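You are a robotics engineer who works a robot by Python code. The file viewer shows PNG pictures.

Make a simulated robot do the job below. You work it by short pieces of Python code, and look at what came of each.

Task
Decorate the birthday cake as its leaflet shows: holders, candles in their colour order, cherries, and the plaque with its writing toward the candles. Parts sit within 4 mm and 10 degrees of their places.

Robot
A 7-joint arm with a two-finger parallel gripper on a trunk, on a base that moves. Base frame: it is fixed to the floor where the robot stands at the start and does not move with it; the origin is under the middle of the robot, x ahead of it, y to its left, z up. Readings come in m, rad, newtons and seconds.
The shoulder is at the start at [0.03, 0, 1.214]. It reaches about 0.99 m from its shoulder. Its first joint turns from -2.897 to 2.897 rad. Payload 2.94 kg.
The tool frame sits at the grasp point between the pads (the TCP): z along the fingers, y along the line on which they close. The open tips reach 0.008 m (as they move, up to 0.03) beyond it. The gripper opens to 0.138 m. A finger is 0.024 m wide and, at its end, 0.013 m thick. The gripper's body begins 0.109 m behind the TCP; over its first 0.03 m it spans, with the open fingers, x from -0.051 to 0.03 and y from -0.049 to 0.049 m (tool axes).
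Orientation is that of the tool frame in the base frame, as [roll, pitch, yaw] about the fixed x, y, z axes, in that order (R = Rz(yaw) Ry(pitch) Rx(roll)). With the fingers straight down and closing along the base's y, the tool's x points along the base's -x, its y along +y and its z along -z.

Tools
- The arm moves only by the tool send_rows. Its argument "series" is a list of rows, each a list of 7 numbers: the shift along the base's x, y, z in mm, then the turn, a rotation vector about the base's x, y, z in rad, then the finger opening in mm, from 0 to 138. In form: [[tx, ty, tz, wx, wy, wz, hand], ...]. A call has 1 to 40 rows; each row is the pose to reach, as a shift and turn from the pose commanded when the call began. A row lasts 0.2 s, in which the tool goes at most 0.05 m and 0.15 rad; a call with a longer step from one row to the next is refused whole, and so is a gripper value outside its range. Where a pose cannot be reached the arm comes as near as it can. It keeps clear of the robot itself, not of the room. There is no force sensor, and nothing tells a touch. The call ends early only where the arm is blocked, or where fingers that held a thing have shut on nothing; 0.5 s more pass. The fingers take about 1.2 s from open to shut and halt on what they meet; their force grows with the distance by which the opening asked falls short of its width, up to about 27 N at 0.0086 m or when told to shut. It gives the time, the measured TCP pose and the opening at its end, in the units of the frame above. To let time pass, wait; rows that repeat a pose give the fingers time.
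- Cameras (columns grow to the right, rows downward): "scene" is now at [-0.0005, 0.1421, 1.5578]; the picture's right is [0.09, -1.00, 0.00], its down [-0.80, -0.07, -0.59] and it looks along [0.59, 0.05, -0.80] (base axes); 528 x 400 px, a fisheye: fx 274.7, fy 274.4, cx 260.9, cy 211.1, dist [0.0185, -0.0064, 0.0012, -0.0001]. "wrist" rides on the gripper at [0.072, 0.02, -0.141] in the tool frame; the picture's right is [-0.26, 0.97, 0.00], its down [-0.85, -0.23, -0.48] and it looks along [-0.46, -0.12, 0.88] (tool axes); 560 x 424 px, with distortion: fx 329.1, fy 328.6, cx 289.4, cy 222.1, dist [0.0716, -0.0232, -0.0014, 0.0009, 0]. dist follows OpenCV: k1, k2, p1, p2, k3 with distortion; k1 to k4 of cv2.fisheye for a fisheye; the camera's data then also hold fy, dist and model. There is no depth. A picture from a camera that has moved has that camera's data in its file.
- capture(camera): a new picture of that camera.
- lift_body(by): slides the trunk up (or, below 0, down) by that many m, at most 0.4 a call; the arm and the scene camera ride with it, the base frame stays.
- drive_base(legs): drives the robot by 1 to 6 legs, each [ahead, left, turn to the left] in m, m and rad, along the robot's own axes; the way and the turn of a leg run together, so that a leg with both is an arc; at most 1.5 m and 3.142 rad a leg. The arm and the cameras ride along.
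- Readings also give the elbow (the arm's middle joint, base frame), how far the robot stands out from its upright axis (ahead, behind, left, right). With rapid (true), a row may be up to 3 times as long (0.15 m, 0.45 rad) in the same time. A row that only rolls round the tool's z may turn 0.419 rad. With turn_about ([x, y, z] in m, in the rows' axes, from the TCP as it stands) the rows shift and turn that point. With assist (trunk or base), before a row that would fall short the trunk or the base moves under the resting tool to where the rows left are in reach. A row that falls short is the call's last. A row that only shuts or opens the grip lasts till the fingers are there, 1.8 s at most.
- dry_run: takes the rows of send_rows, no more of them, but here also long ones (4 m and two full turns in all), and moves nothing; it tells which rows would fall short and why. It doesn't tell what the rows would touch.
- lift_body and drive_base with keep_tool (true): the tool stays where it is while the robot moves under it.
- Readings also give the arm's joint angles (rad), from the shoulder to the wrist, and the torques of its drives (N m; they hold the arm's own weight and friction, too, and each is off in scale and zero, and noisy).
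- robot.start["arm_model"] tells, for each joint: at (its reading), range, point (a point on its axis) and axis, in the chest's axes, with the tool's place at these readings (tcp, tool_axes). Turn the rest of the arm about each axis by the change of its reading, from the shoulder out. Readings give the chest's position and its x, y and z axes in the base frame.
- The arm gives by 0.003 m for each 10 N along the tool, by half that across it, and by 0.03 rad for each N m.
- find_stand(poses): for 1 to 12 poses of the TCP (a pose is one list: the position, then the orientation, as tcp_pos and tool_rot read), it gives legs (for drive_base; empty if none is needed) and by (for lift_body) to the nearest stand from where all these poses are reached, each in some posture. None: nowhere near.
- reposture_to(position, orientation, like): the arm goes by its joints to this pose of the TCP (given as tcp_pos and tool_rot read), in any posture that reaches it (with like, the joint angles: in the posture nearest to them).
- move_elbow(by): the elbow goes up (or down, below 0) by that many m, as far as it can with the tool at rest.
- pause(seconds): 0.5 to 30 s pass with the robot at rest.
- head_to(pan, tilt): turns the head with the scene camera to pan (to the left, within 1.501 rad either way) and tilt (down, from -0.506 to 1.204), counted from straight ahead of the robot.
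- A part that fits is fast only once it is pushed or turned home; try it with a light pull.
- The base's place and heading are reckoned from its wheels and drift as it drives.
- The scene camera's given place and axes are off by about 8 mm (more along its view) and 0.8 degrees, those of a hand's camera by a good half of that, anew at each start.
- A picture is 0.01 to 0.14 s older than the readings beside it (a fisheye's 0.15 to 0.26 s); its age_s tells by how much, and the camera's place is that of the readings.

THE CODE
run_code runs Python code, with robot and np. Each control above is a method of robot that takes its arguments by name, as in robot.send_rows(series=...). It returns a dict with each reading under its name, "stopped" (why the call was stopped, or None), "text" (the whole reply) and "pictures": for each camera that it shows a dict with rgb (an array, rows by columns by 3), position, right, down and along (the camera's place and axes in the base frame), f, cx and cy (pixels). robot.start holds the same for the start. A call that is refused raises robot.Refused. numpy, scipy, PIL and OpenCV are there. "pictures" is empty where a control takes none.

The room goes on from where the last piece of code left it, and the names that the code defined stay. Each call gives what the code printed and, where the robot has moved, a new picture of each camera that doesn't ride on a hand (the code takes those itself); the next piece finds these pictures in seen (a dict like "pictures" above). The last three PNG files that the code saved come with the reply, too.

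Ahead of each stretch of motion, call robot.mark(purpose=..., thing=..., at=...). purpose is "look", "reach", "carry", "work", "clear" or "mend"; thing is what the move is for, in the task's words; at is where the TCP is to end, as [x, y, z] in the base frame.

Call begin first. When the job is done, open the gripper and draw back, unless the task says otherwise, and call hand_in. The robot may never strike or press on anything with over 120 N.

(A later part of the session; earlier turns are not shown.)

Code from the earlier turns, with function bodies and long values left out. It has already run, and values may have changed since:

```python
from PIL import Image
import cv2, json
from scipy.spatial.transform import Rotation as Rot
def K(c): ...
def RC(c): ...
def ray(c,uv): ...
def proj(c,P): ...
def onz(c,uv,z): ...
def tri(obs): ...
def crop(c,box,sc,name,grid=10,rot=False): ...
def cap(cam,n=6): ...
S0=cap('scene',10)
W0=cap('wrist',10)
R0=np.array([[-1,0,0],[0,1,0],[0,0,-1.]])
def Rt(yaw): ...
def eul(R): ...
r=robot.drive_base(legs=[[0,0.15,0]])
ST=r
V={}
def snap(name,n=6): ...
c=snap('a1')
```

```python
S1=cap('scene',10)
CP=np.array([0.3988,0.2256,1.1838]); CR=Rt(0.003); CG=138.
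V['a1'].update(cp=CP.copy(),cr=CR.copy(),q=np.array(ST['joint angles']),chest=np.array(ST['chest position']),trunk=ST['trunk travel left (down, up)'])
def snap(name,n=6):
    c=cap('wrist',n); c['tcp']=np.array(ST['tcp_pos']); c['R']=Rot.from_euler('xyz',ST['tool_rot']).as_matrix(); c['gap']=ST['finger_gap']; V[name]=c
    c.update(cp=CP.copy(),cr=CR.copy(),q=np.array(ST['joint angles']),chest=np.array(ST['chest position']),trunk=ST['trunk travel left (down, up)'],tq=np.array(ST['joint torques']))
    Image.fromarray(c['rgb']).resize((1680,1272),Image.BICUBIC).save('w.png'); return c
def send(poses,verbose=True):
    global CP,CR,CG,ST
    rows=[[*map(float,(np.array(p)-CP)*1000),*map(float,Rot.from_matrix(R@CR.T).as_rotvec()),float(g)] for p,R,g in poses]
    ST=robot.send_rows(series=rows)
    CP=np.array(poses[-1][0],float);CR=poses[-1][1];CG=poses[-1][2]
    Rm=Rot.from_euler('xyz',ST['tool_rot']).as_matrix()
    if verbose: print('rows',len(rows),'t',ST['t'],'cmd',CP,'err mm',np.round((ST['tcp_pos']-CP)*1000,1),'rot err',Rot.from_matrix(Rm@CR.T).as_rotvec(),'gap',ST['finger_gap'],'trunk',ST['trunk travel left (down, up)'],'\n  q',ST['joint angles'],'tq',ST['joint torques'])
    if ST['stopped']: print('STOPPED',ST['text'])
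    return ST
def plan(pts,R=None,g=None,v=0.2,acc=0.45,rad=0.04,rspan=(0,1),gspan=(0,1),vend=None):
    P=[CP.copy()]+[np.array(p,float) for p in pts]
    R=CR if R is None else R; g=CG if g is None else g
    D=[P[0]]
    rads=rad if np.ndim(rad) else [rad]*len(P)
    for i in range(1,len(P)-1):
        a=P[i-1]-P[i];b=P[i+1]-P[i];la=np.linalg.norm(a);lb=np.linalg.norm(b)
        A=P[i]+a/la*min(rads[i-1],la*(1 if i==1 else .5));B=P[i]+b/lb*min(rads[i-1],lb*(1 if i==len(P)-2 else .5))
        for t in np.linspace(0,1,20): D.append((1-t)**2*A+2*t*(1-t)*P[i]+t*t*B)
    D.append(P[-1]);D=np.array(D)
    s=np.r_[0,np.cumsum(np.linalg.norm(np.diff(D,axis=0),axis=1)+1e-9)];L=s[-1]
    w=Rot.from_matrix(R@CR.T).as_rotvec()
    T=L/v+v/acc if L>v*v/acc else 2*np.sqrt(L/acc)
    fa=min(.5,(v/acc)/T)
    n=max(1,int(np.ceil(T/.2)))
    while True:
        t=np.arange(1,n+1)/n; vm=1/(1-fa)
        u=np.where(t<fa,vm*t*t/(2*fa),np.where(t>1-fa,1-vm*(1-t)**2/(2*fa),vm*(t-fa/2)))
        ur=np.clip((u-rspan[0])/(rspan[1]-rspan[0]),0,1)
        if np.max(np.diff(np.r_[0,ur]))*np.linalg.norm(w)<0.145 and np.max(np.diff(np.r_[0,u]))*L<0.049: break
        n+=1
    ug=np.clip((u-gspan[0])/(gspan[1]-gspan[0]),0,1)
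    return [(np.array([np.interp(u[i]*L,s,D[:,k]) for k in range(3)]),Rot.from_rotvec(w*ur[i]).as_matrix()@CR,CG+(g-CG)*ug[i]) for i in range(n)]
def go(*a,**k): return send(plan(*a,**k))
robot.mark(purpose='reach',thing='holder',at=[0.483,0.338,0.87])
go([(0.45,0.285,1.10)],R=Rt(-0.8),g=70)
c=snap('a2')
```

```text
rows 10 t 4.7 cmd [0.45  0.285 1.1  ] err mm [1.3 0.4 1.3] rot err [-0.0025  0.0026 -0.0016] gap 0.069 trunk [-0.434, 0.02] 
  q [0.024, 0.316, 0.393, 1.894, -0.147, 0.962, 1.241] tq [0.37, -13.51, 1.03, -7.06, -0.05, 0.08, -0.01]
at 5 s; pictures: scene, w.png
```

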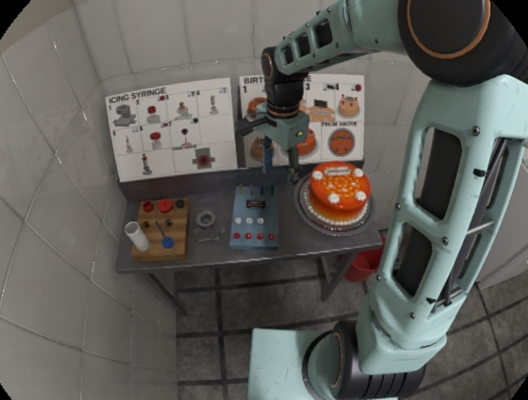

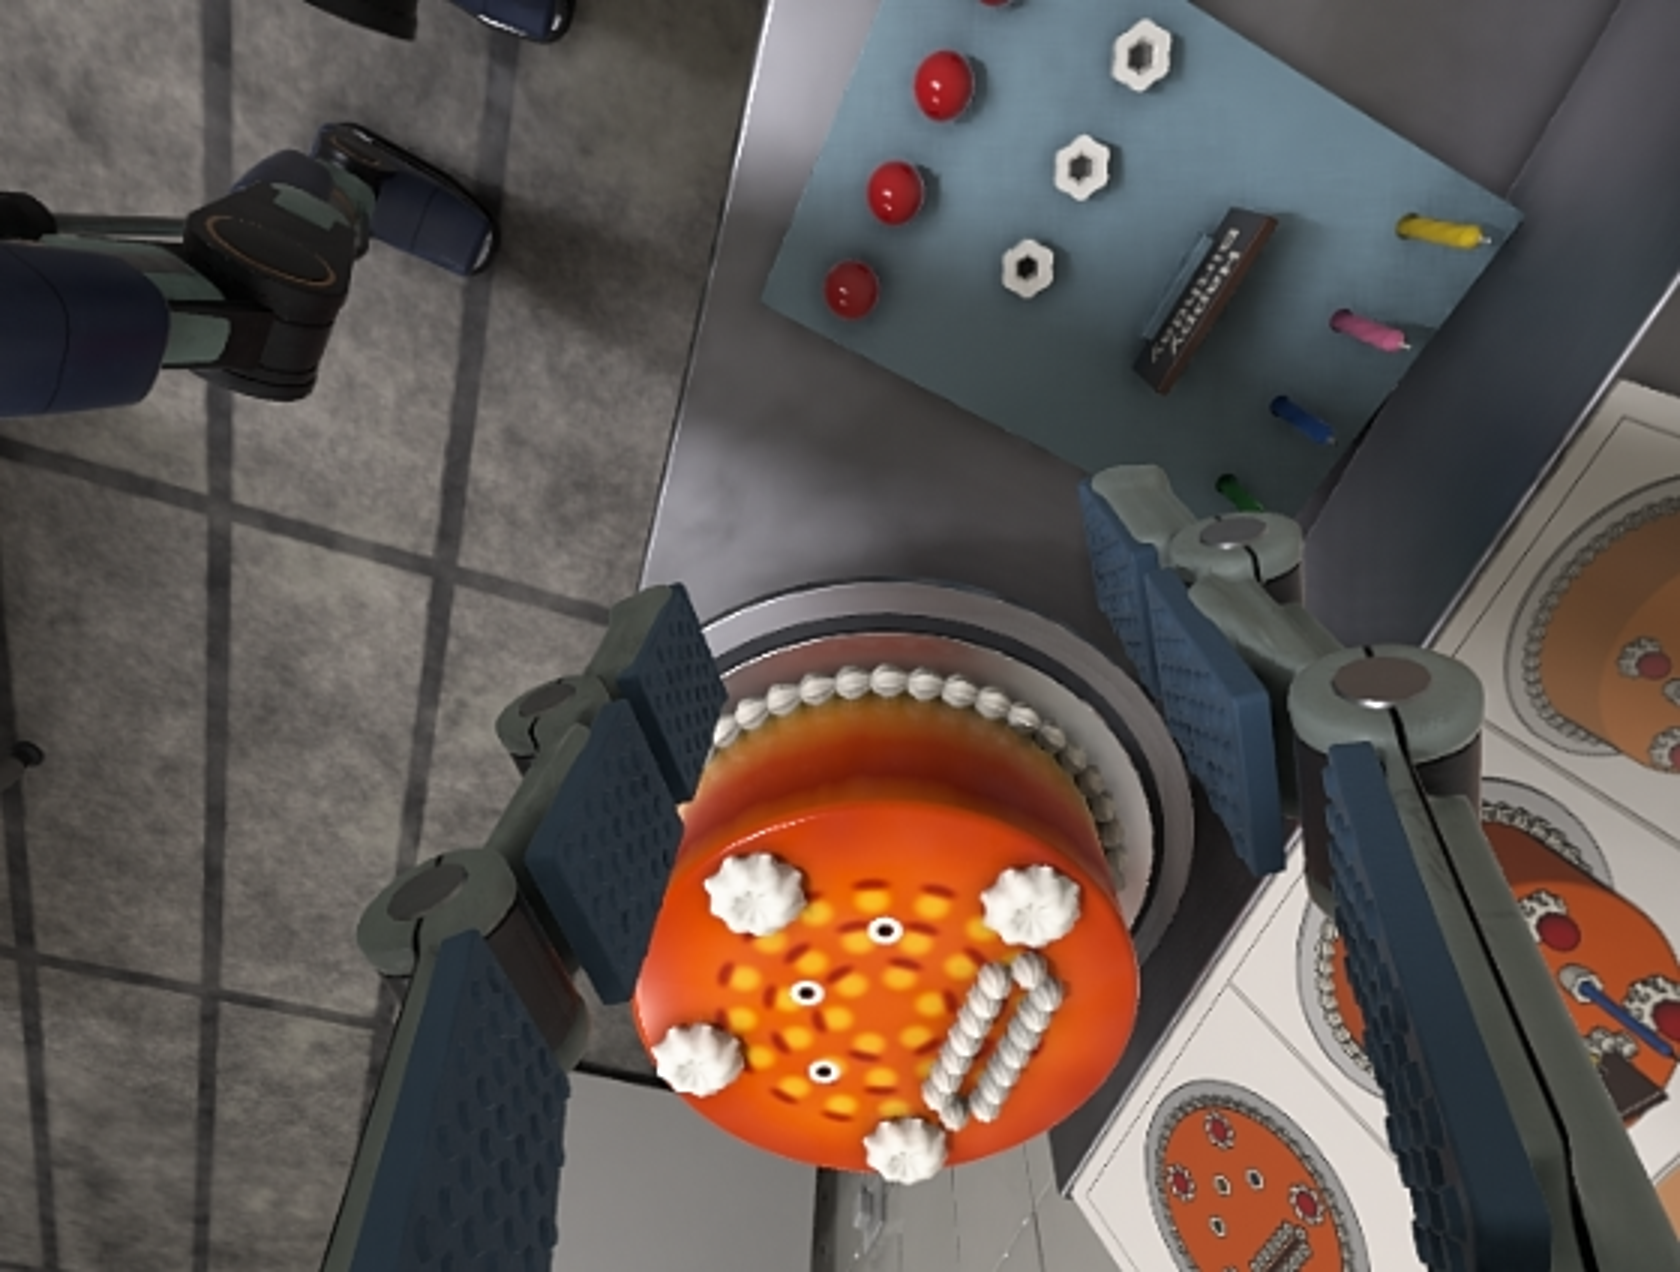

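```python
def d3(p): return (np.array(p,float)+.5)/3-.5
man={'hL':[(744,754),(885,930)],'hM':[(644,755),(807,993)],'hR':[(592,818),(824,1072)],
'ch4':[(1044,334),(852,290)],'ch3':[(1121,309),(895,193)],'ch2':[(1201,283),(944,86)],
'ho3':[(1142,426),(1027,268)],'ho2':[(1219,403),(1081,167)],'ho1':[(1299,380),(1141,55)],
'rFL':[(689,664),(752,900)],'rFR':[(514,745),(694,1066)],'rBL':[(853,814),(1032,912)],'rBR':[(587,918),(906,1157)],
'yelTip':[(1355,639),(1490,241)],'pinkTip':[(1280,659),(1410,346)],'yelBase':[(1311,595),(1410,227)],'blueBase':[(1177,631),(1282,407)],'greenBase':[(1110,649),(1228,486)],
'plTL':[(1283,530),(1275,217)],'plTR':[(1148,568),(1163,391)],'trFR':[(987,279),(762,299)]}
for k,(a,b) in man.items(): print(k,*tri([(V['a1'],d3(a)),(V['a2'],d3(b))]))
print(onz(V['a2'],(150,75),0.03))
S2=cap('scene',10); crop(S2,(235,70,375,170),10,'c.png',grid=0)
crop(V['a2'],(260,0,520,180),6,'a.png')
```

```text
hL [0.5413 0.1314 0.9712] [array([-0. ,  1.5]), array([-1.1, -1.5])]
hM [0.5308 0.09   0.9713] [array([-0. ,  1.6]), array([-1.1, -1.5])]
hR [0.5557 0.0564 0.9722] [array([0. , 1.6]), array([-1.1, -1.6])]
ch4 [0.4333 0.3004 0.8346] [array([-0.6,  1.5]), array([-0.8, -1.8])]
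ch3 [0.4317 0.337  0.8339] [array([-0.6,  1.3]), array([-0.7, -1.7])]
ch2 [0.4306 0.3739 0.8325] [array([-0.7,  1.3]), array([-0.6, -1.8])]
ho3 [0.4877 0.3392 0.8378] [array([-0.5,  1.2]), array([-0.7, -1.5])]
ho2 [0.4863 0.3761 0.8377] [array([-0.5,  1.1]), array([-0.6, -1.6])]
ho1 [0.4847 0.4126 0.8394] [array([-0.6,  1. ]), array([-0.4, -1.5])]
rFL [0.4914 0.1253 0.9766] [array([-0.1,  1.7]), array([-1.1, -1.6])]
rFR [0.5068 0.0447 0.9807] [array([-0. ,  1.5]), array([-0.9, -1.4])]
rBL [0.5781 0.1699 0.9792] [array([0.1, 1.4]), array([-1.1, -1.4])]
rBR [0.6043 0.0359 0.9784] [array([0.1, 1.7]), array([-1.2, -1.7])]
yelTip [0.6073 0.4176 0.8821] [array([-0.2,  1.3]), array([-1.1, -1.6])]
pinkTip [0.6071 0.381  0.8853] [array([-0.1,  1.1]), array([-1. , -1.3])]
yelBase [0.6078 0.4175 0.8271] [array([-0.2,  0.9]), array([-0.7, -1.2])]
blueBase [0.6065 0.344  0.8357] [array([-0.2,  1.1]), array([-0.9, -1.2])]
greenBase [0.6102 0.3077 0.8324] [array([-0.1,  1.2]), array([-0.9, -1.2])]
plTL [0.5481 0.3931 0.8644] [array([-0.4,  1.2]), array([-0.8, -1.6])]
plTR [0.5513 0.3284 0.8634] [array([-0.2,  1. ]), array([-0.7, -1.2])]
trFR [0.4039 0.2796 0.8272] [array([-0.7,  1.8]), array([-1., -2.])]
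[0.0563 0.0355 0.03  ]
at 5 s; pictures: c.png, a.png
```

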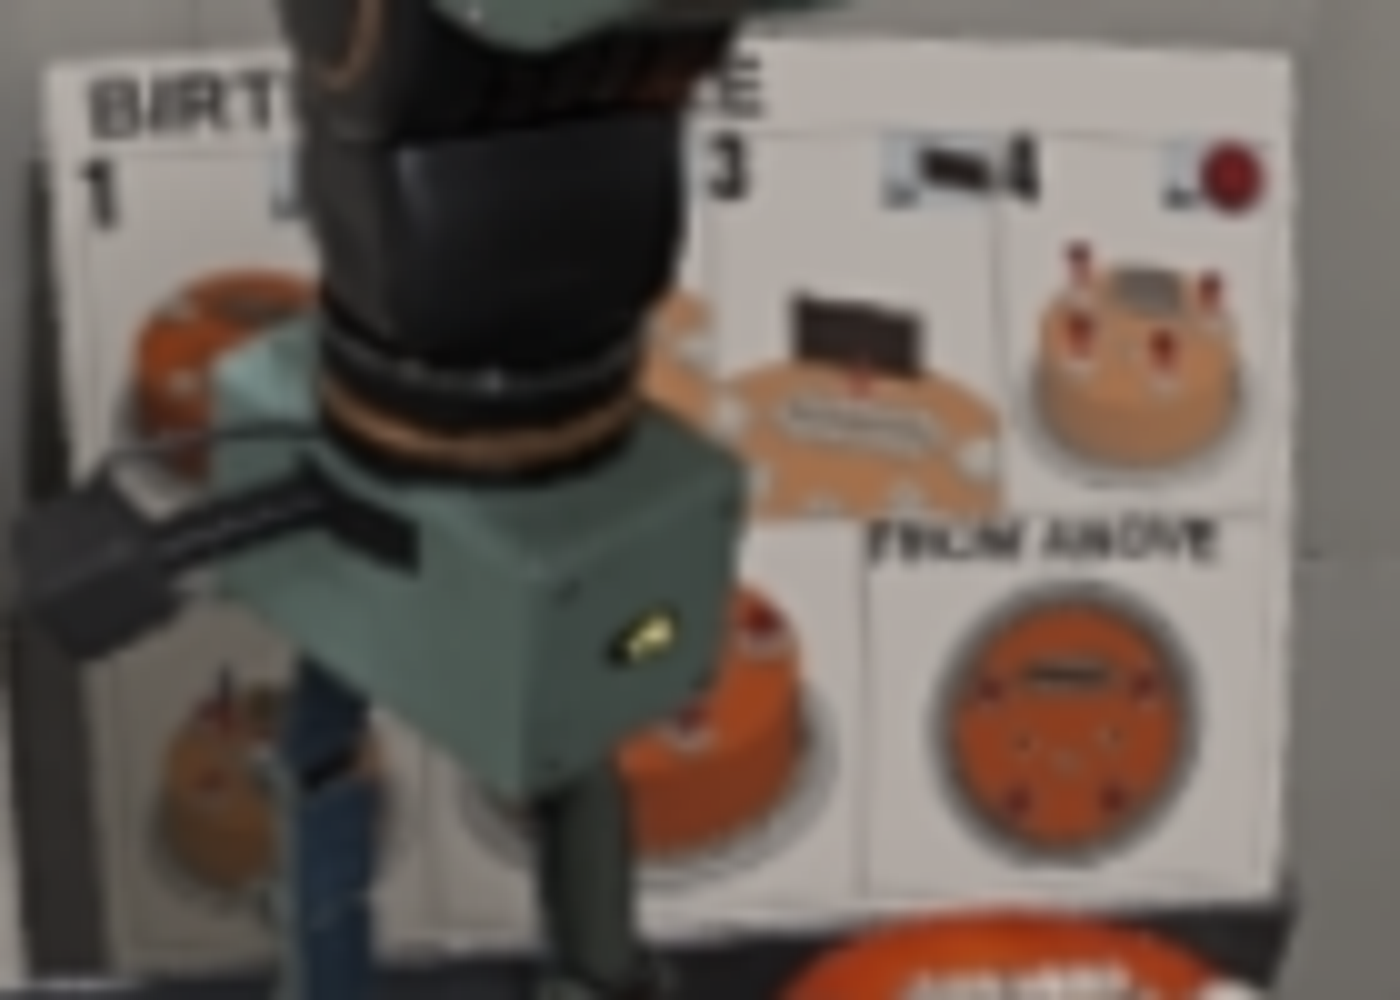

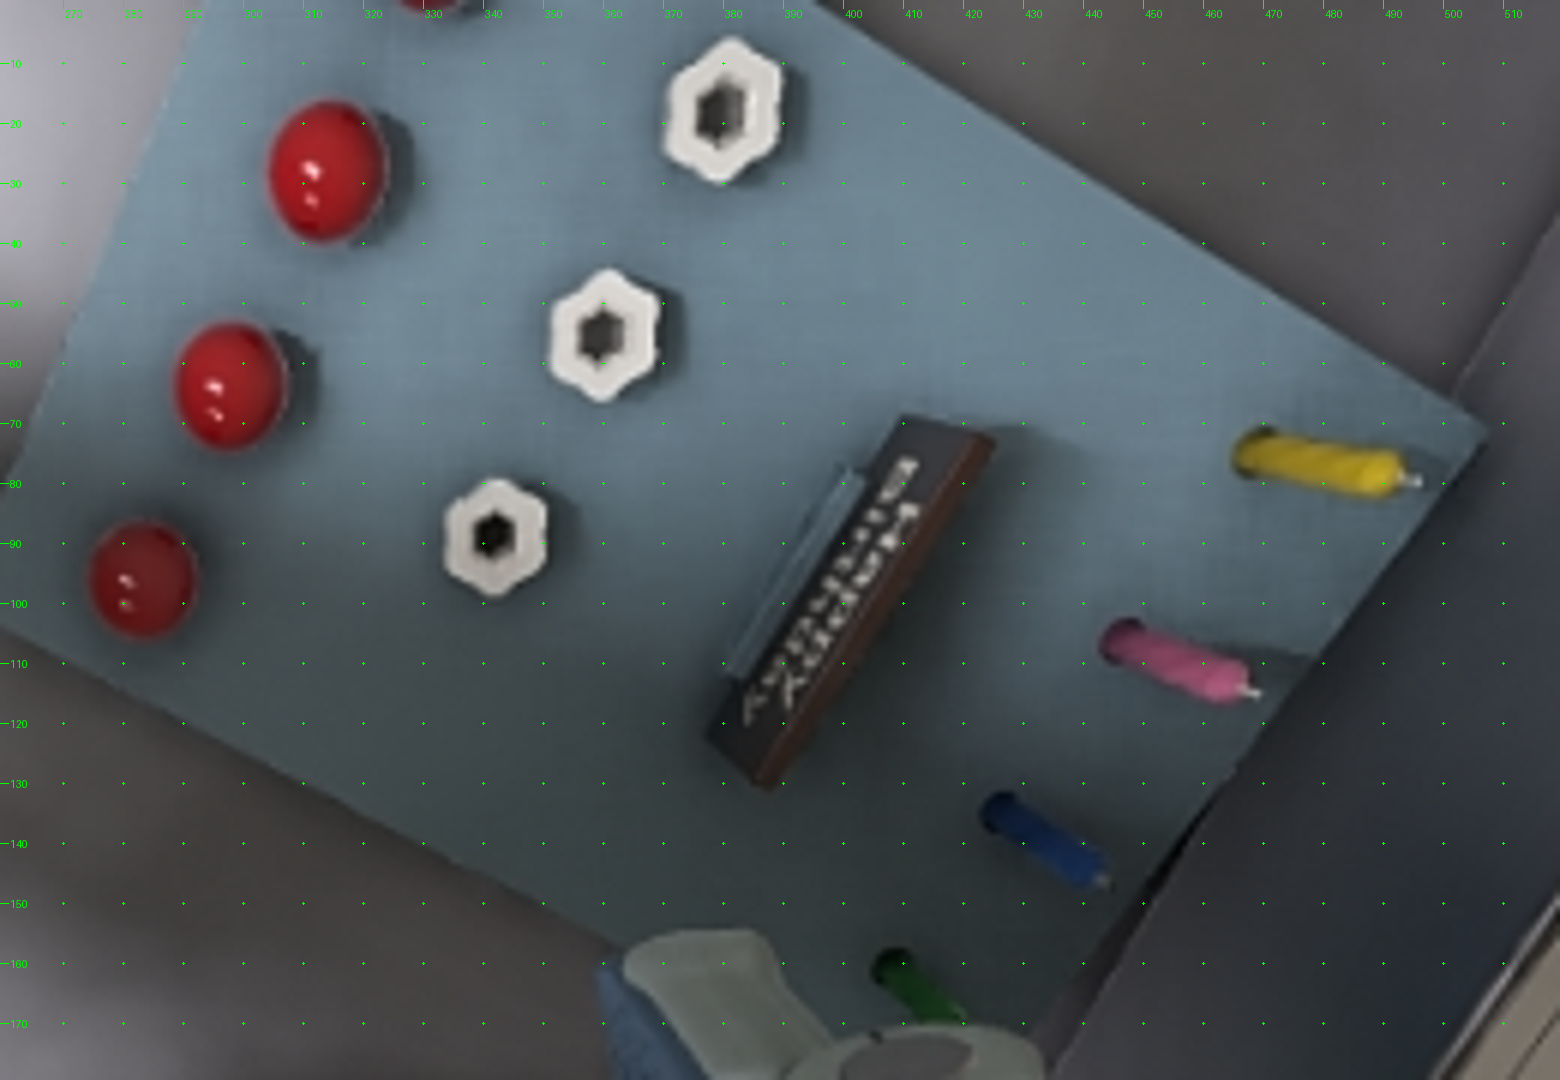

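```python
YAW=-np.pi/2+0.045
go([(0.487,0.339,1.02),(0.487,0.339,0.965)],R=Rt(YAW),g=34)
c=snap('a3')
```

```text
rows 8 t 6.8 cmd [0.487 0.339 0.965] err mm [ 3.4 -0.9 -2.4] rot err [-0.001   0.0005  0.0032] gap 0.0348 trunk [-0.434, 0.02] 
  q [-0.237, 0.653, 0.188, 1.794, -0.175, 0.71, 2.049] tq [-0.03, -18.14, 0.84, -6.11, -0.02, 0.08, 0.1]
at 7 s; pictures: scene, w.png
```

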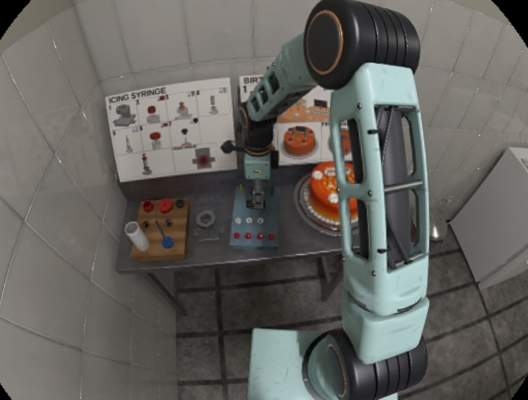

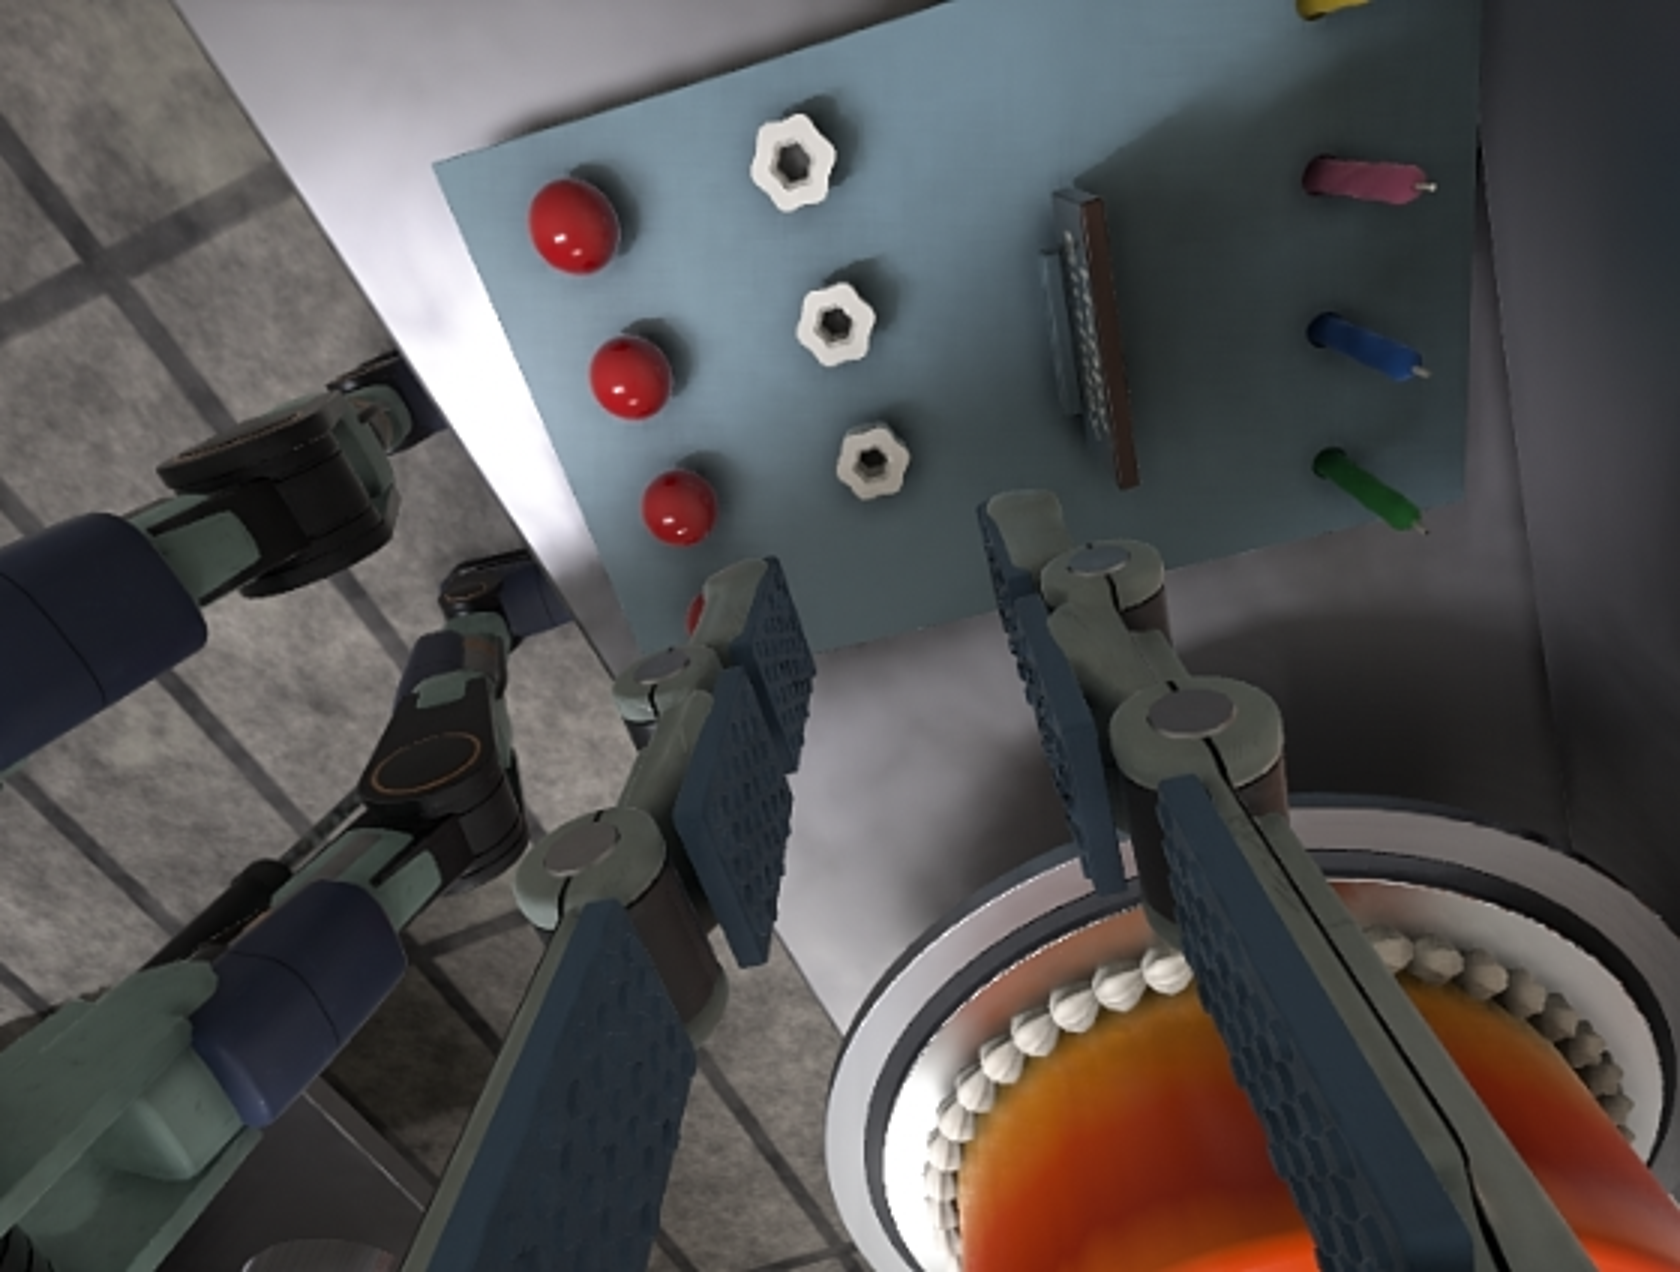

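```python
AM=robot.start['arm_model']
def fk(q):
    T=np.eye(4)
    for a,p,ax,qq in zip(AM['at'],AM['point'],AM['axis'],q):
        ax=np.array(ax)/np.linalg.norm(ax);R=Rot.from_rotvec(ax*(qq-a)).as_matrix();M=np.eye(4);M[:3,:3]=R;M[:3,3]=np.array(p)-R@p;T=T@M
    return T[:3,:3]@AM['tcp']+T[:3,3],T[:3,:3]@np.array(AM['tool_axes']).T
for k,c in V.items():
    p,R=fk(c['q']); print(k,'cp-fk',c['cp']-p,'tcp-fk',c['tcp']-p,'chest',c['chest'],'rot fk-cmd',Rot.from_matrix(R@c['cr'].T).as_rotvec(),'rot read-fk',Rot.from_matrix(c['R']@R.T).as_rotvec(), 'cam in tool',c['R'].T@(c['position']-c['tcp']))
print(ST['text'])
import time
a=robot.capture(camera='wrist'); print({k:v for k,v in a.items() if k!='pictures'}, a['pictures']['wrist']['position'],V['a3']['position'])
b=cap('wrist')
g=lambda c: cv2.cvtColor(c['rgb'],cv2.COLOR_RGB2GRAY).astype(np.float32)[20:160,160:480]
print(cv2.phaseCorrelate(g(b),g(V['a3'])))
```

```text
a1 cp-fk [-0.0008  0.152   1.2137] tcp-fk [-0.0008  0.152   1.2134] chest [0.0012 0.1487 1.2149] rot fk-cmd [ 0.0003 -0.0012 -0.0034] rot read-fk [-0.0009  0.0022  0.007 ] cam in tool [ 0.0716  0.0191 -0.1412]
a2 cp-fk [-0.0012  0.1513  1.2128] tcp-fk [0.0001 0.1517 1.2141] chest [0.0001 0.149  1.2143] rot fk-cmd [-0.0019  0.0019 -0.0048] rot read-fk [-0.0006  0.0007  0.0032] cam in tool [ 0.0724  0.0199 -0.1413]
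a3 cp-fk [-0.0035  0.1541  1.2147] tcp-fk [-0.0001  0.1532  1.2123] chest [0.0001 0.149  1.2138] rot fk-cmd [ 0.0004 -0.0008 -0.003 ] rot read-fk [-0.0014  0.0014  0.0062] cam in tool [ 0.073   0.0196 -0.1424]
t: 6.8
tcp_pos: [0.4904, 0.3381, 0.9626]
tool_rot: [-3.141, 0.001, 1.619]
finger_gap: 0.0348
joint angles: [-0.237, 0.653, 0.188, 1.794, -0.175, 0.71, 2.049]
joint torques: [-0.03, -18.14, 0.84, -6.11, -0.02, 0.08, 0.1]
elbow: [0.268, 0.2152, 1.4814]
joints allow a turn about the tool's z of: [1.92, -5.76]
trunk travel left (down, up): [-0.434, 0.02]
robot x, y, heading: [-0.0022, 0.1484, 0.01]
stands out: [0.543, 0.283, 0.283, 0.283]
chest position: [0.0001, 0.149, 1.2138]
chest axes: [[1.0, 0.0047, 0.0], [-0.0047, 1.0, 0.0], [0.0, 0.0, 1.0]]
head pan, tilt: [0.089, 0.934]
{'stopped': None, 'text': 'taken', 'taken': ''} [0.5065 0.4121 1.1049] [0.5065 0.4121 1.1049]
((-0.007747948563775253, -0.0016172117008181885), 0.9974405660397476)
at 7 s; pictures: none, as the robot has not moved
```

```python
for k,c in V.items():
    p,R=fk(c['q']); Rz=Rot.from_euler('z',0.0046).as_matrix(); p=Rz@p+[0.0003,0.149,1.2143];R=Rz@R
    print(k,R.T@(c['position']-p),Rot.from_matrix(R.T@RC(c)).as_rotvec(),Rot.from_matrix(c['R'].T@RC(c)).as_rotvec())
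from scipy import ndimage as ndi
from scipy.optimize import least_squares
def rect(c,P,half,res,ex=(1,0,0),ey=(0,1,0)):
    t=np.arange(-half,half+res/2,res);A,B=np.meshgrid(t,t)
    X=np.array(P)+A[...,None]*np.array(ex)+B[...,None]*np.array(ey)
    u=proj(c,X).astype(np.float32)
    return cv2.remap(c['rgb'].astype(np.float32),u[...,0],u[...,1],cv2.INTER_CUBIC),X,u
def inside(u,m=1): return u[...,0].min()>m and u[...,1].min()>m and u[...,0].max()<559-m and u[...,1].max()<423-m
def detect(c,name,P):
    # returns pixel centre, equivalent diameter
    P=np.array(P,float);ex,ey=(1,0,0),(0,1,0)
    if (P-c['position'])@c['along']<0.05 or not inside(proj(c,P),4): return None
    if name[:2]=='ch':
        d=P-c['position'];d/=np.linalg.norm(d);ex=np.cross(d,[0,1,0]);ex/=np.linalg.norm(ex);ey=np.cross(d,ex)
    res=0.0002
    im,X,u=rect(c,P,0.018 if name[:2] in('ch','ho') else 0.012,res,ex,ey)
    n=im.shape[0]//2
    if name[:2]=='ch':
        s=(im[...,0]-im[...,1])/(im[...,0]+im[...,1]+10); m=s>0.22
    elif name[:2]=='ho':
        s=im[...,0]; hi=np.percentile(s[n-45:n+45,n-45:n+45],75); lo=np.percentile(s,35); m=s>lo+0.62*(hi-lo)
    else:
        s=im[...,2]; hi=np.percentile(s[n-35:n+35,n-35:n+35],85); lo=np.percentile(s,30); m=s>(hi+lo)/2
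    m=ndi.binary_fill_holes(m);l,k=ndi.label(m)
    if l[n,n]==0: return None
    m=l==l[n,n]
    if m[0].any() or m[-1].any() or m[:,0].any() or m[:,-1].any() or not inside(u[m]): return None
    ev=np.sqrt(np.linalg.eigvalsh(np.cov(np.argwhere(m).T)))*4*res*1000
    return proj(c,X[m].mean(0)),ev
LM={k:tri([(V['a1'],d3(a)),(V['a2'],d3(b))])[0] for k,(a,b) in man.items()}
LM['ch1']=2*LM['ch2']-LM['ch3']
OBS={}
for v in V:
    for k in ['hL','hM','hR','ch1','ch2','ch3','ch4','ho1','ho2','ho3']:
        o=detect(V[v],k,LM[k])
        if o is not None:
            print(v,k,*o)
            if o[1][1]/o[1][0]<1.12: OBS[v,k]=(o[0],0.15)
crop(V['a3'],(220,130,400,290),8,'a.png')
crop(V['a3'],(330,40,500,190),8,'b.png')
crop(V['a1'],(355,155,465,240),12,'c.png')
```

```text
a1 [ 0.0722  0.0202 -0.1405] [-0.3455 -0.4542  1.7932] [-0.3477 -0.4555  1.7955]
a2 [ 0.0725  0.0209 -0.1411] [-0.3456 -0.4548  1.7935] [-0.3465 -0.4537  1.7924]
a3 [ 0.0751  0.0202 -0.1403] [-0.3475 -0.4528  1.7926] [-0.347  -0.451   1.7946]
a1 hL [247.7557 251.1337] [12.5766 12.7077]
a1 hM [214.4263 251.423 ] [12.82   13.0124]
a1 hR [196.9695 272.4226] [12.5735 12.9872]
a1 ch1 [427.7307  84.7071] [19.9601 20.3697]
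a1 ch2 [399.9055  93.8798] [19.9351 20.4561]
a1 ch3 [372.9871 102.7938] [20.057  20.6047]
a1 ch4 [347.317 111.309] [20.2687 20.5209]
a1 ho1 [432.548  126.1342] [18.4388 18.7574]
a1 ho2 [406.2276 134.1883] [18.7533 18.9011]
a1 ho3 [380.6353 141.9959] [18.5829 18.9177]
a2 hL [294.5582 309.7888] [12.682  12.8305]
a2 hM [268.5301 330.6144] [12.829  12.9292]
a2 hR [274.2969 356.7465] [12.5938 13.0135]
a2 ch2 [313.7844  28.2716] [20.0138 20.3492]
a2 ch3 [297.6574  64.1894] [20.0862 20.6162]
a2 ch4 [283.3112  96.3974] [20.2407 20.6942]
a2 ho1 [380.1557  18.1981] [18.7255 19.0358]
a2 ho2 [360.1501  55.5528] [18.8783 18.9814]
a2 ho3 [342.1699  89.0096] [18.7233 19.2387]
a3 ch1 [190.45    75.7975] [20.3016 20.6777]
a3 ch2 [209.5827 126.1852] [20.2623 20.4218]
a3 ch3 [226.1588 169.4157] [20.4546 20.7315]
a3 ho1 [263.7508  54.1763] [18.9694 19.029 ]
a3 ho2 [278.0075 108.0243] [19.0526 19.1045]
a3 ho3 [290.3056 154.0978] [18.9432 19.1694]
at 7 s; pictures: a.png, b.png, c.png
```

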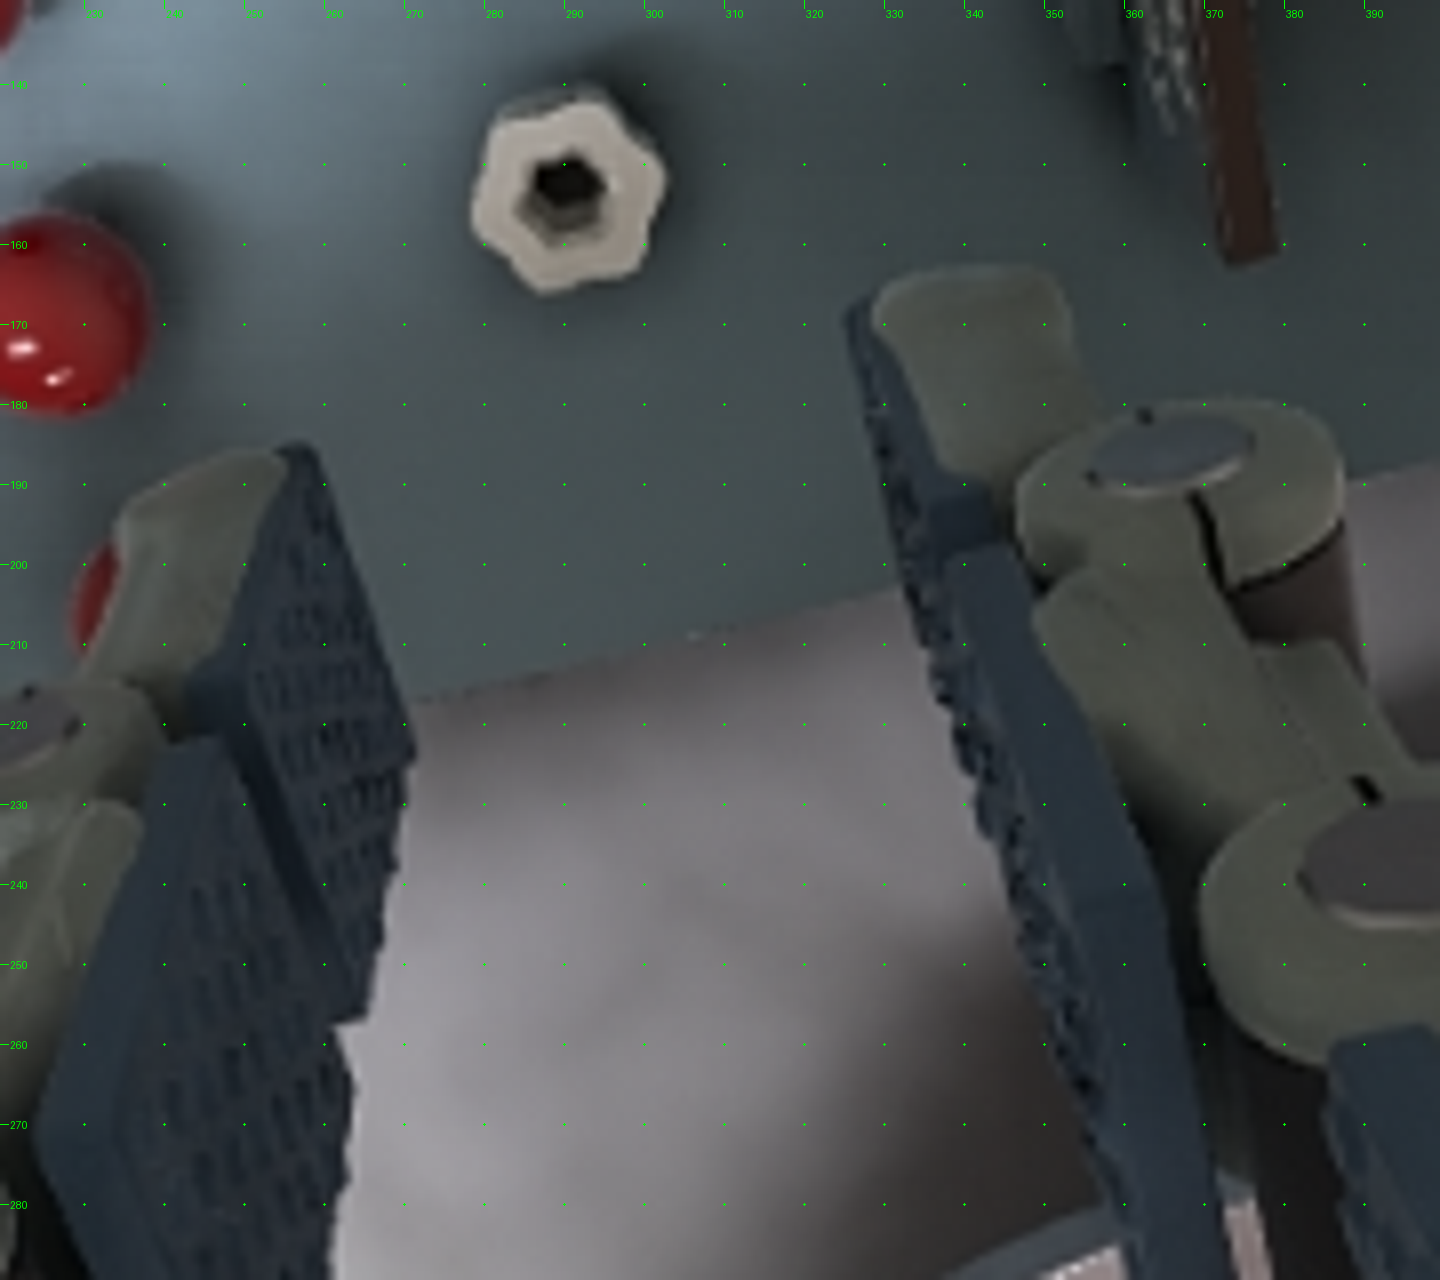

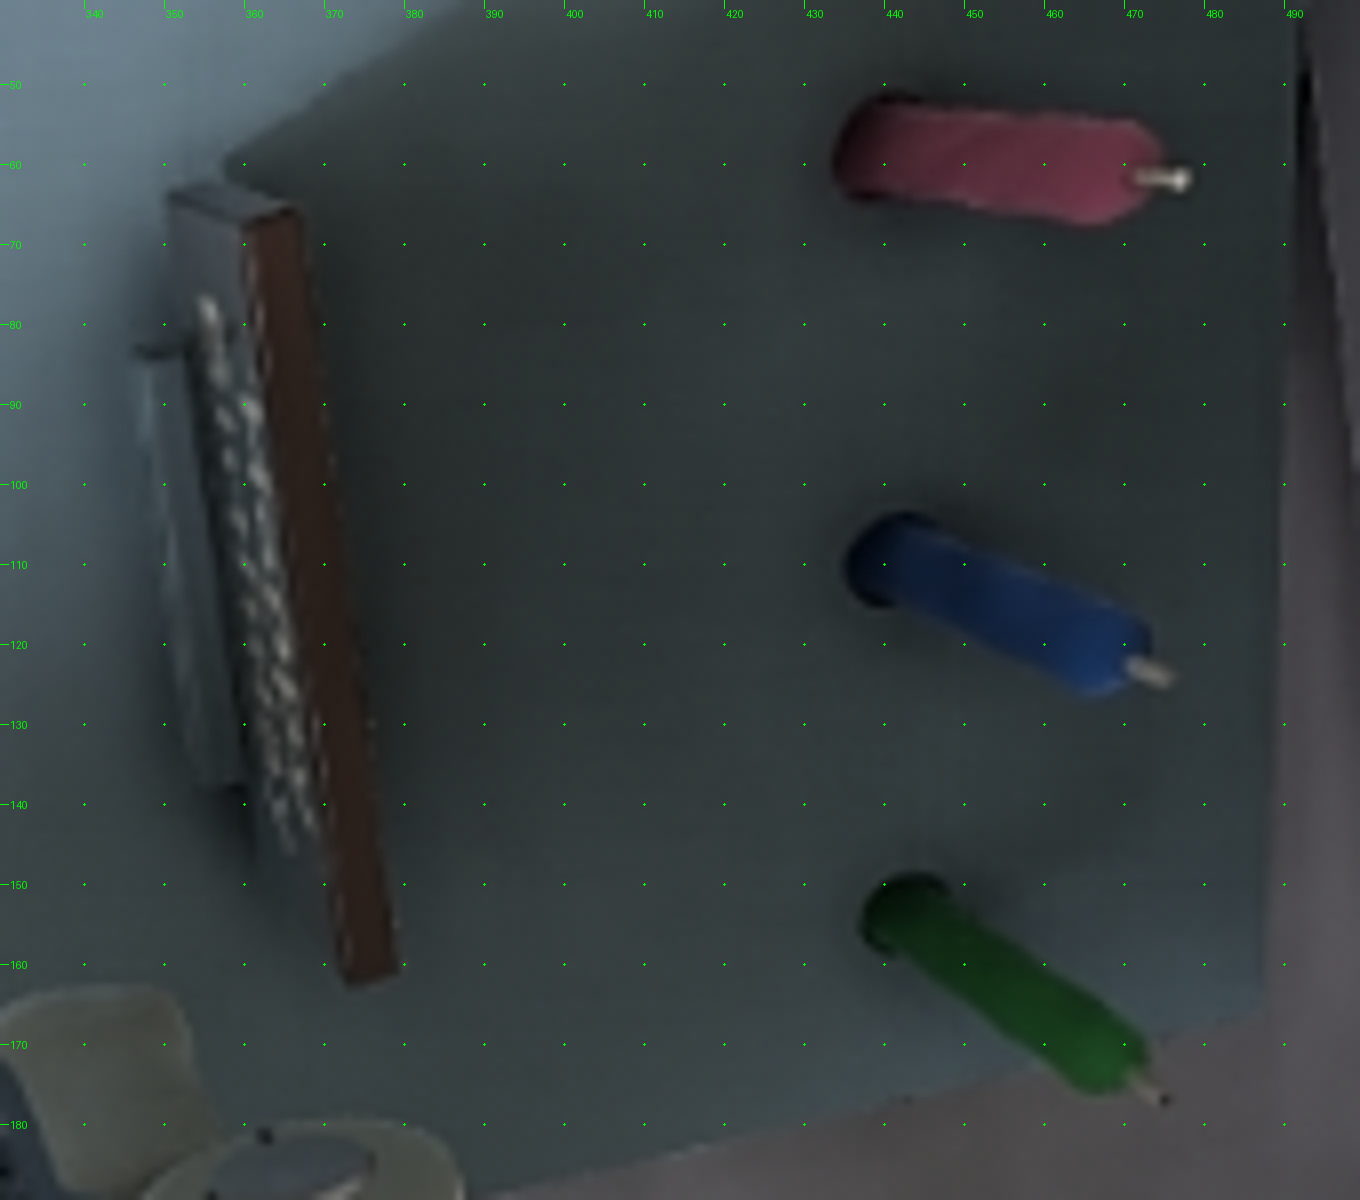

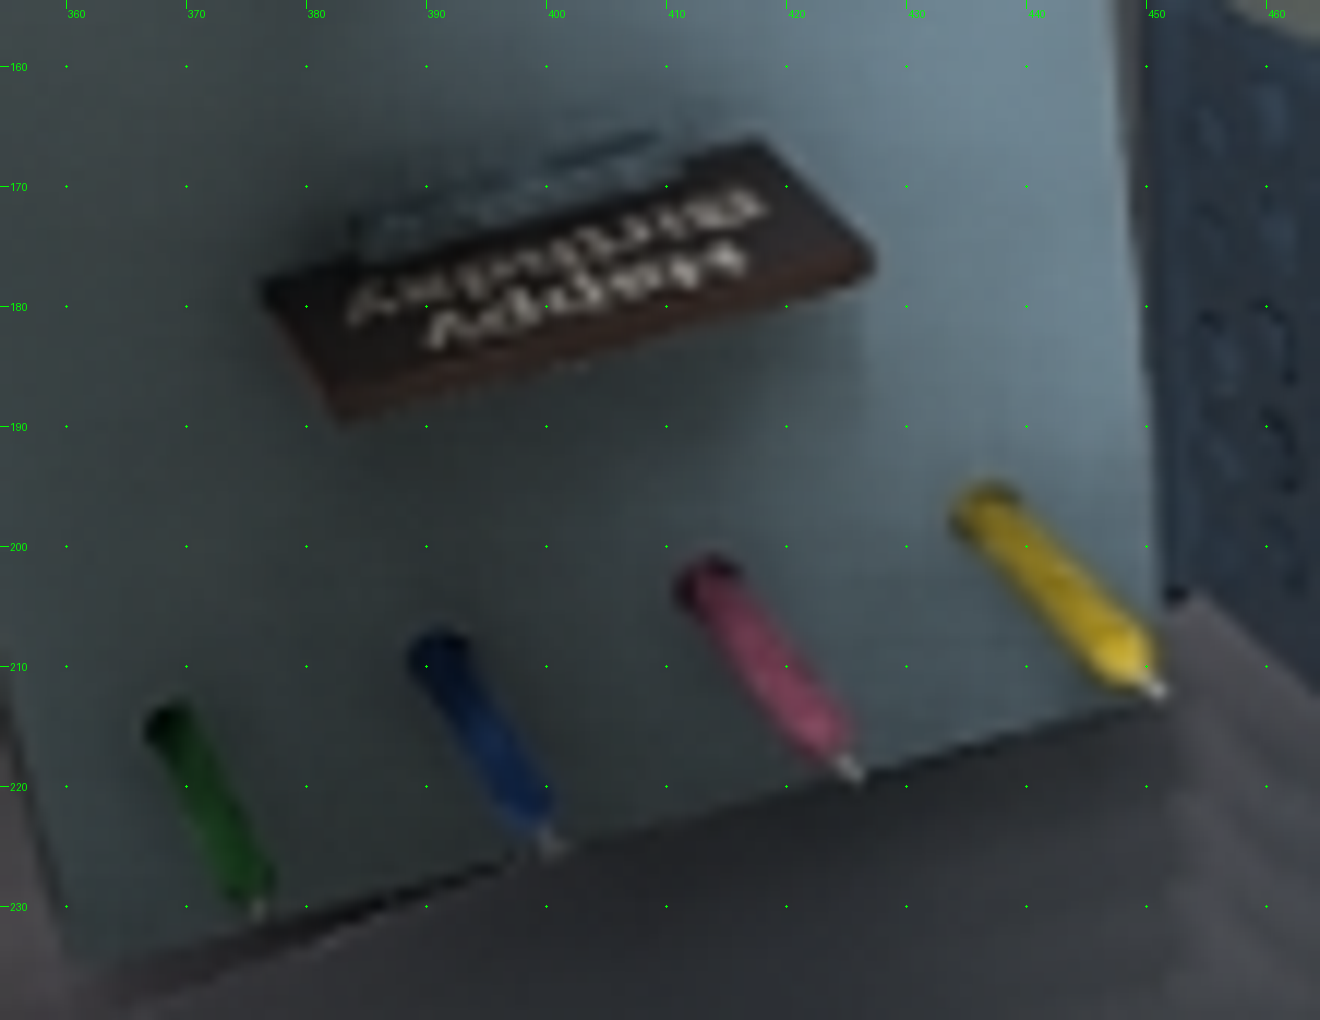

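```python
def add(k,s=0.5,**kw):
    for v,p in kw.items(): OBS[v,k]=(np.array(p,float),s)
    if k not in LM: LM[k]=tri([(V[v],o[0]) for (v,kk),o in OBS.items() if kk==k])[0]
add('pinkTip',.3,a1=(425.9,218.9),a2=(468.8,114.8),a3=(477,61.9))
add('yelTip',.3,a1=(451,212),a2=(495.4,79.5))
add('blueTip',.4,a1=(400.7,225),a2=(443.6,146.5),a3=(475,124.2))
add('greenTip',.5,a1=(376.3,231),a3=(474.6,176.7))
add('pinkBase',.4,a1=(413.4,203.2),a2=(446.8,106.4),a3=(439.7,57.7))
add('blueBase',.4,a1=(391,209.2),a2=(426.3,135),a3=(441.2,109.4))
add('greenBase',.4,a1=(368.6,215),a2=(408.3,160.8),a3=(442.7,153.6))
add('yelBase',.5,a1=(436.5,197),a2=(469.3,74.9))
add('plTLb',.5,a1=(427.8,177.5),a2=(425.5,72.3),a3=(367,65.4))
add('plTRb',.5,a1=(382.5,190),a2=(387.9,131.5),a3=(379.5,161))
add('plBLf',.5,a1=(417.7,165.5),a2=(409.8,68.3),a3=(350.3,63.5))
add('trFR',.7,a1=d3((987,279)),a2=d3((762,299)))
add('trFL',.7,a1=d3((1322,169)),a3=d3((433,163)))
for k in ['rFL','rFR','rBL','rBR']: add(k,1.0,a1=d3(man[k][0]),a2=d3(man[k][1]))
GROUPS=[(['hL','hM','hR'],.0002),(['ch1','ch2','ch3','ch4'],.0002),(['ho1','ho2','ho3'],.0002),(['pinkBase','blueBase','greenBase','yelBase','trFR','trFL'],.0003),(['pinkTip','yelTip','blueTip','greenTip'],.0003),(['plTLb','plTRb'],.0002),(['rFL','rFR','rBL','rBR'],.0003)]
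MO=np.zeros(6);DV={}
def corr(c,mo,dv=np.zeros(6)):
    R=RC(c);p=c['position']+R@mo[:3]+dv[:3];R=Rot.from_rotvec(dv[3:]).as_matrix()@R@Rot.from_rotvec(mo[3:]).as_matrix()
    d=dict(c);d.update(position=p,right=R[:,0],down=R[:,1],along=R[:,2]);return d
def C(v): return corr(V[v],MO,DV.get(v,np.zeros(6)))
SP,SR=0.0003,0.0007
def BA(show=True):
    global MO,COV
    vs=sorted({v for v,k in OBS});ks=sorted({k for v,k in OBS})
    byv={v:[k for vv,k in OBS if vv==v] for v in vs}
    x0=np.r_[MO,np.concatenate([DV.get(v,np.zeros(6)) for v in vs]),np.concatenate([LM[k] for k in ks])]
    def res(x,pr=False):
        mo=x[:6];dv=x[6:6+6*len(vs)].reshape(-1,6);L=dict(zip(ks,x[6+6*len(vs):].reshape(-1,3)))
        r=[mo[:3]/0.003,mo[3:]/0.005,(dv[:,:3]/SP).ravel(),(dv[:,3:]/SR).ravel(),(x-x0)[6+6*len(vs):]/.1]
        for i,v in enumerate(vs):
            e=proj(corr(V[v],mo,dv[i]),[L[k] for k in byv[v]])-np.array([OBS[v,k][0] for k in byv[v]])
            s=np.array([OBS[v,k][1] for k in byv[v]])[:,None]
            r.append((e/s).ravel())
            if pr: print(v,'dv',np.round(dv[i]*1000,2),'rms',np.round(np.sqrt(np.mean((e/s)**2)),2),[(k,np.round(ee,1)) for k,ee,ss in zip(byv[v],e,s) if np.abs(ee).max()>2.5*ss])
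        for g,s in GROUPS:
            z=np.array([L[k][2] for k in g if k in L])
            if len(z): r.append((z-z.mean())/s)
        return np.concatenate(r)
    o=least_squares(res,x0,x_scale=.001,loss='soft_l1',f_scale=2.)
    x=o.x;MO=x[:6];COV=np.linalg.inv(o.jac.T@o.jac);sd=np.sqrt(np.diag(COV))
    for i,v in enumerate(vs): DV[v]=x[6+6*i:12+6*i]
    for i,k in enumerate(ks): LM[k]=x[6+6*len(vs)+3*i:][:3]
    print('mount',np.round(MO*1000,2),'sd',np.round(sd[:6]*1000,2))
    if show:
        res(x,True)
        for i,k in enumerate(ks): print(k,LM[k],np.round(sd[6+6*len(vs)+3*i:][:3]*1000,1))
BA()
NP=np.array([.0723,.0197,-.1413]);NR=Rot.from_matrix([c['R'].T@RC(c) for c in V.values()]).mean().as_matrix()
def toolcam(v):
    c=dict(V[v]);c.update(position=NP,right=NR[:,0],down=NR[:,1],along=NR[:,2]);return corr(c,MO)
def tool(v):
    a=C(v);b=toolcam(v);R=RC(a)@RC(b).T;return a['position']-R@b['position'],R
def onpl(c,uv,ax,val):
    d=ray(c,uv); return c['position']+d*((val-c['position'][ax])/d[...,ax])[...,None]
tc=toolcam('a3');print(tc['position'])
print('L near',onpl(tc,(258,185),0,.012),'R near',onpl(tc,(325,167.5),0,.012),'L far',onpl(tc,(271.5,223),0,-.012))
```

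```text
mount [-2.43  3.49  1.83 -1.54 -3.12  1.03] sd [1.39 1.88 2.9  1.96 3.31 4.4 ]
a1 dv [ 0.01 -0.05  0.1  -0.41 -0.12  0.63] rms 0.39 []
a2 dv [ 0.08  0.08 -0.12  0.55 -0.15 -0.72] rms 0.43 []
a3 dv [-0.09 -0.02  0.02 -0.17  0.11  0.02] rms 0.3 []
blueBase [0.6066 0.3375 0.8359] [0.8 0.9 3.5]
blueTip [0.6059 0.3378 0.89  ] [0.8 0.9 3.5]
ch1 [0.429  0.4026 0.8444] [1.  1.  3.5]
ch2 [0.4304 0.3666 0.8444] [0.9 0.9 3.5]
ch3 [0.4319 0.3306 0.8443] [0.8 0.9 3.5]
ch4 [0.4335 0.2949 0.8444] [0.7 0.8 3.5]
greenBase [0.6081 0.3016 0.8358] [0.8 0.9 3.5]
greenTip [0.6075 0.3019 0.89  ] [0.8 0.9 3.5]
hL [0.5396 0.129  0.977 ] [0.8 0.5 3.4]
hM [0.5292 0.0883 0.977 ] [1.  0.6 3.4]
hR [0.5541 0.0545 0.977 ] [1.1 0.7 3.4]
ho1 [0.484  0.4048 0.849 ] [1.  1.  3.5]
ho2 [0.4854 0.369  0.849 ] [0.8 0.9 3.5]
ho3 [0.4868 0.3332 0.8489] [0.7 0.8 3.5]
pinkBase [0.6052 0.3737 0.8359] [0.9 1.  3.6]
pinkTip [0.6049 0.3738 0.8902] [0.9 1.  3.5]
plBLf [0.5428 0.385  0.8354] [1.  0.9 3.8]
plTLb [0.5468 0.3853 0.8755] [0.9 0.9 3.6]
plTRb [0.5495 0.3219 0.8755] [0.8 0.8 3.6]
rBL [0.5763 0.1664 0.9838] [1.6 1.3 3.8]
rBR [0.6017 0.0345 0.9838] [2.  2.  3.8]
rFL [0.49   0.1242 0.9838] [1.3 1.4 3.8]
rFR [0.5065 0.0417 0.9839] [1.6 1.8 3.8]
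trFL [0.3998 0.4223 0.8359] [1.2 1.2 3.6]
trFR [0.4049 0.2748 0.8359] [0.9 1.1 3.6]
yelBase [0.6039 0.4097 0.8359] [1.2 1.2 3.6]
yelTip [0.6033 0.4096 0.89  ] [1.1 1.1 3.5]
[ 0.0691  0.0163 -0.1413]
L near [ 0.012  -0.0164  0.0161] R near [0.012  0.0187 0.0162] L far [-0.012  -0.0165  0.0179]
at 7 s; pictures: none, as the robot has not moved
```

```python
def br(c,g=0.6):
    d=dict(c);d['rgb']=(255*(c['rgb']/255.)**g).astype(np.uint8);return d
crop(br(W0),(90,215,190,325),10,'a.png')
crop(br(V['a1']),(440,135,530,245),10,'b.png')
print(proj(tc,[[.012,-.069,.008],[-.012,-.069,.008],[.012,.069,.008],[-.012,.069,.008]]))
```

```text
[[157.4986 216.2088]
 [177.6443 254.1399]
 [436.5357 144.4274]
 [439.2752 191.8621]]
at 7 s; pictures: a.png, b.png
```

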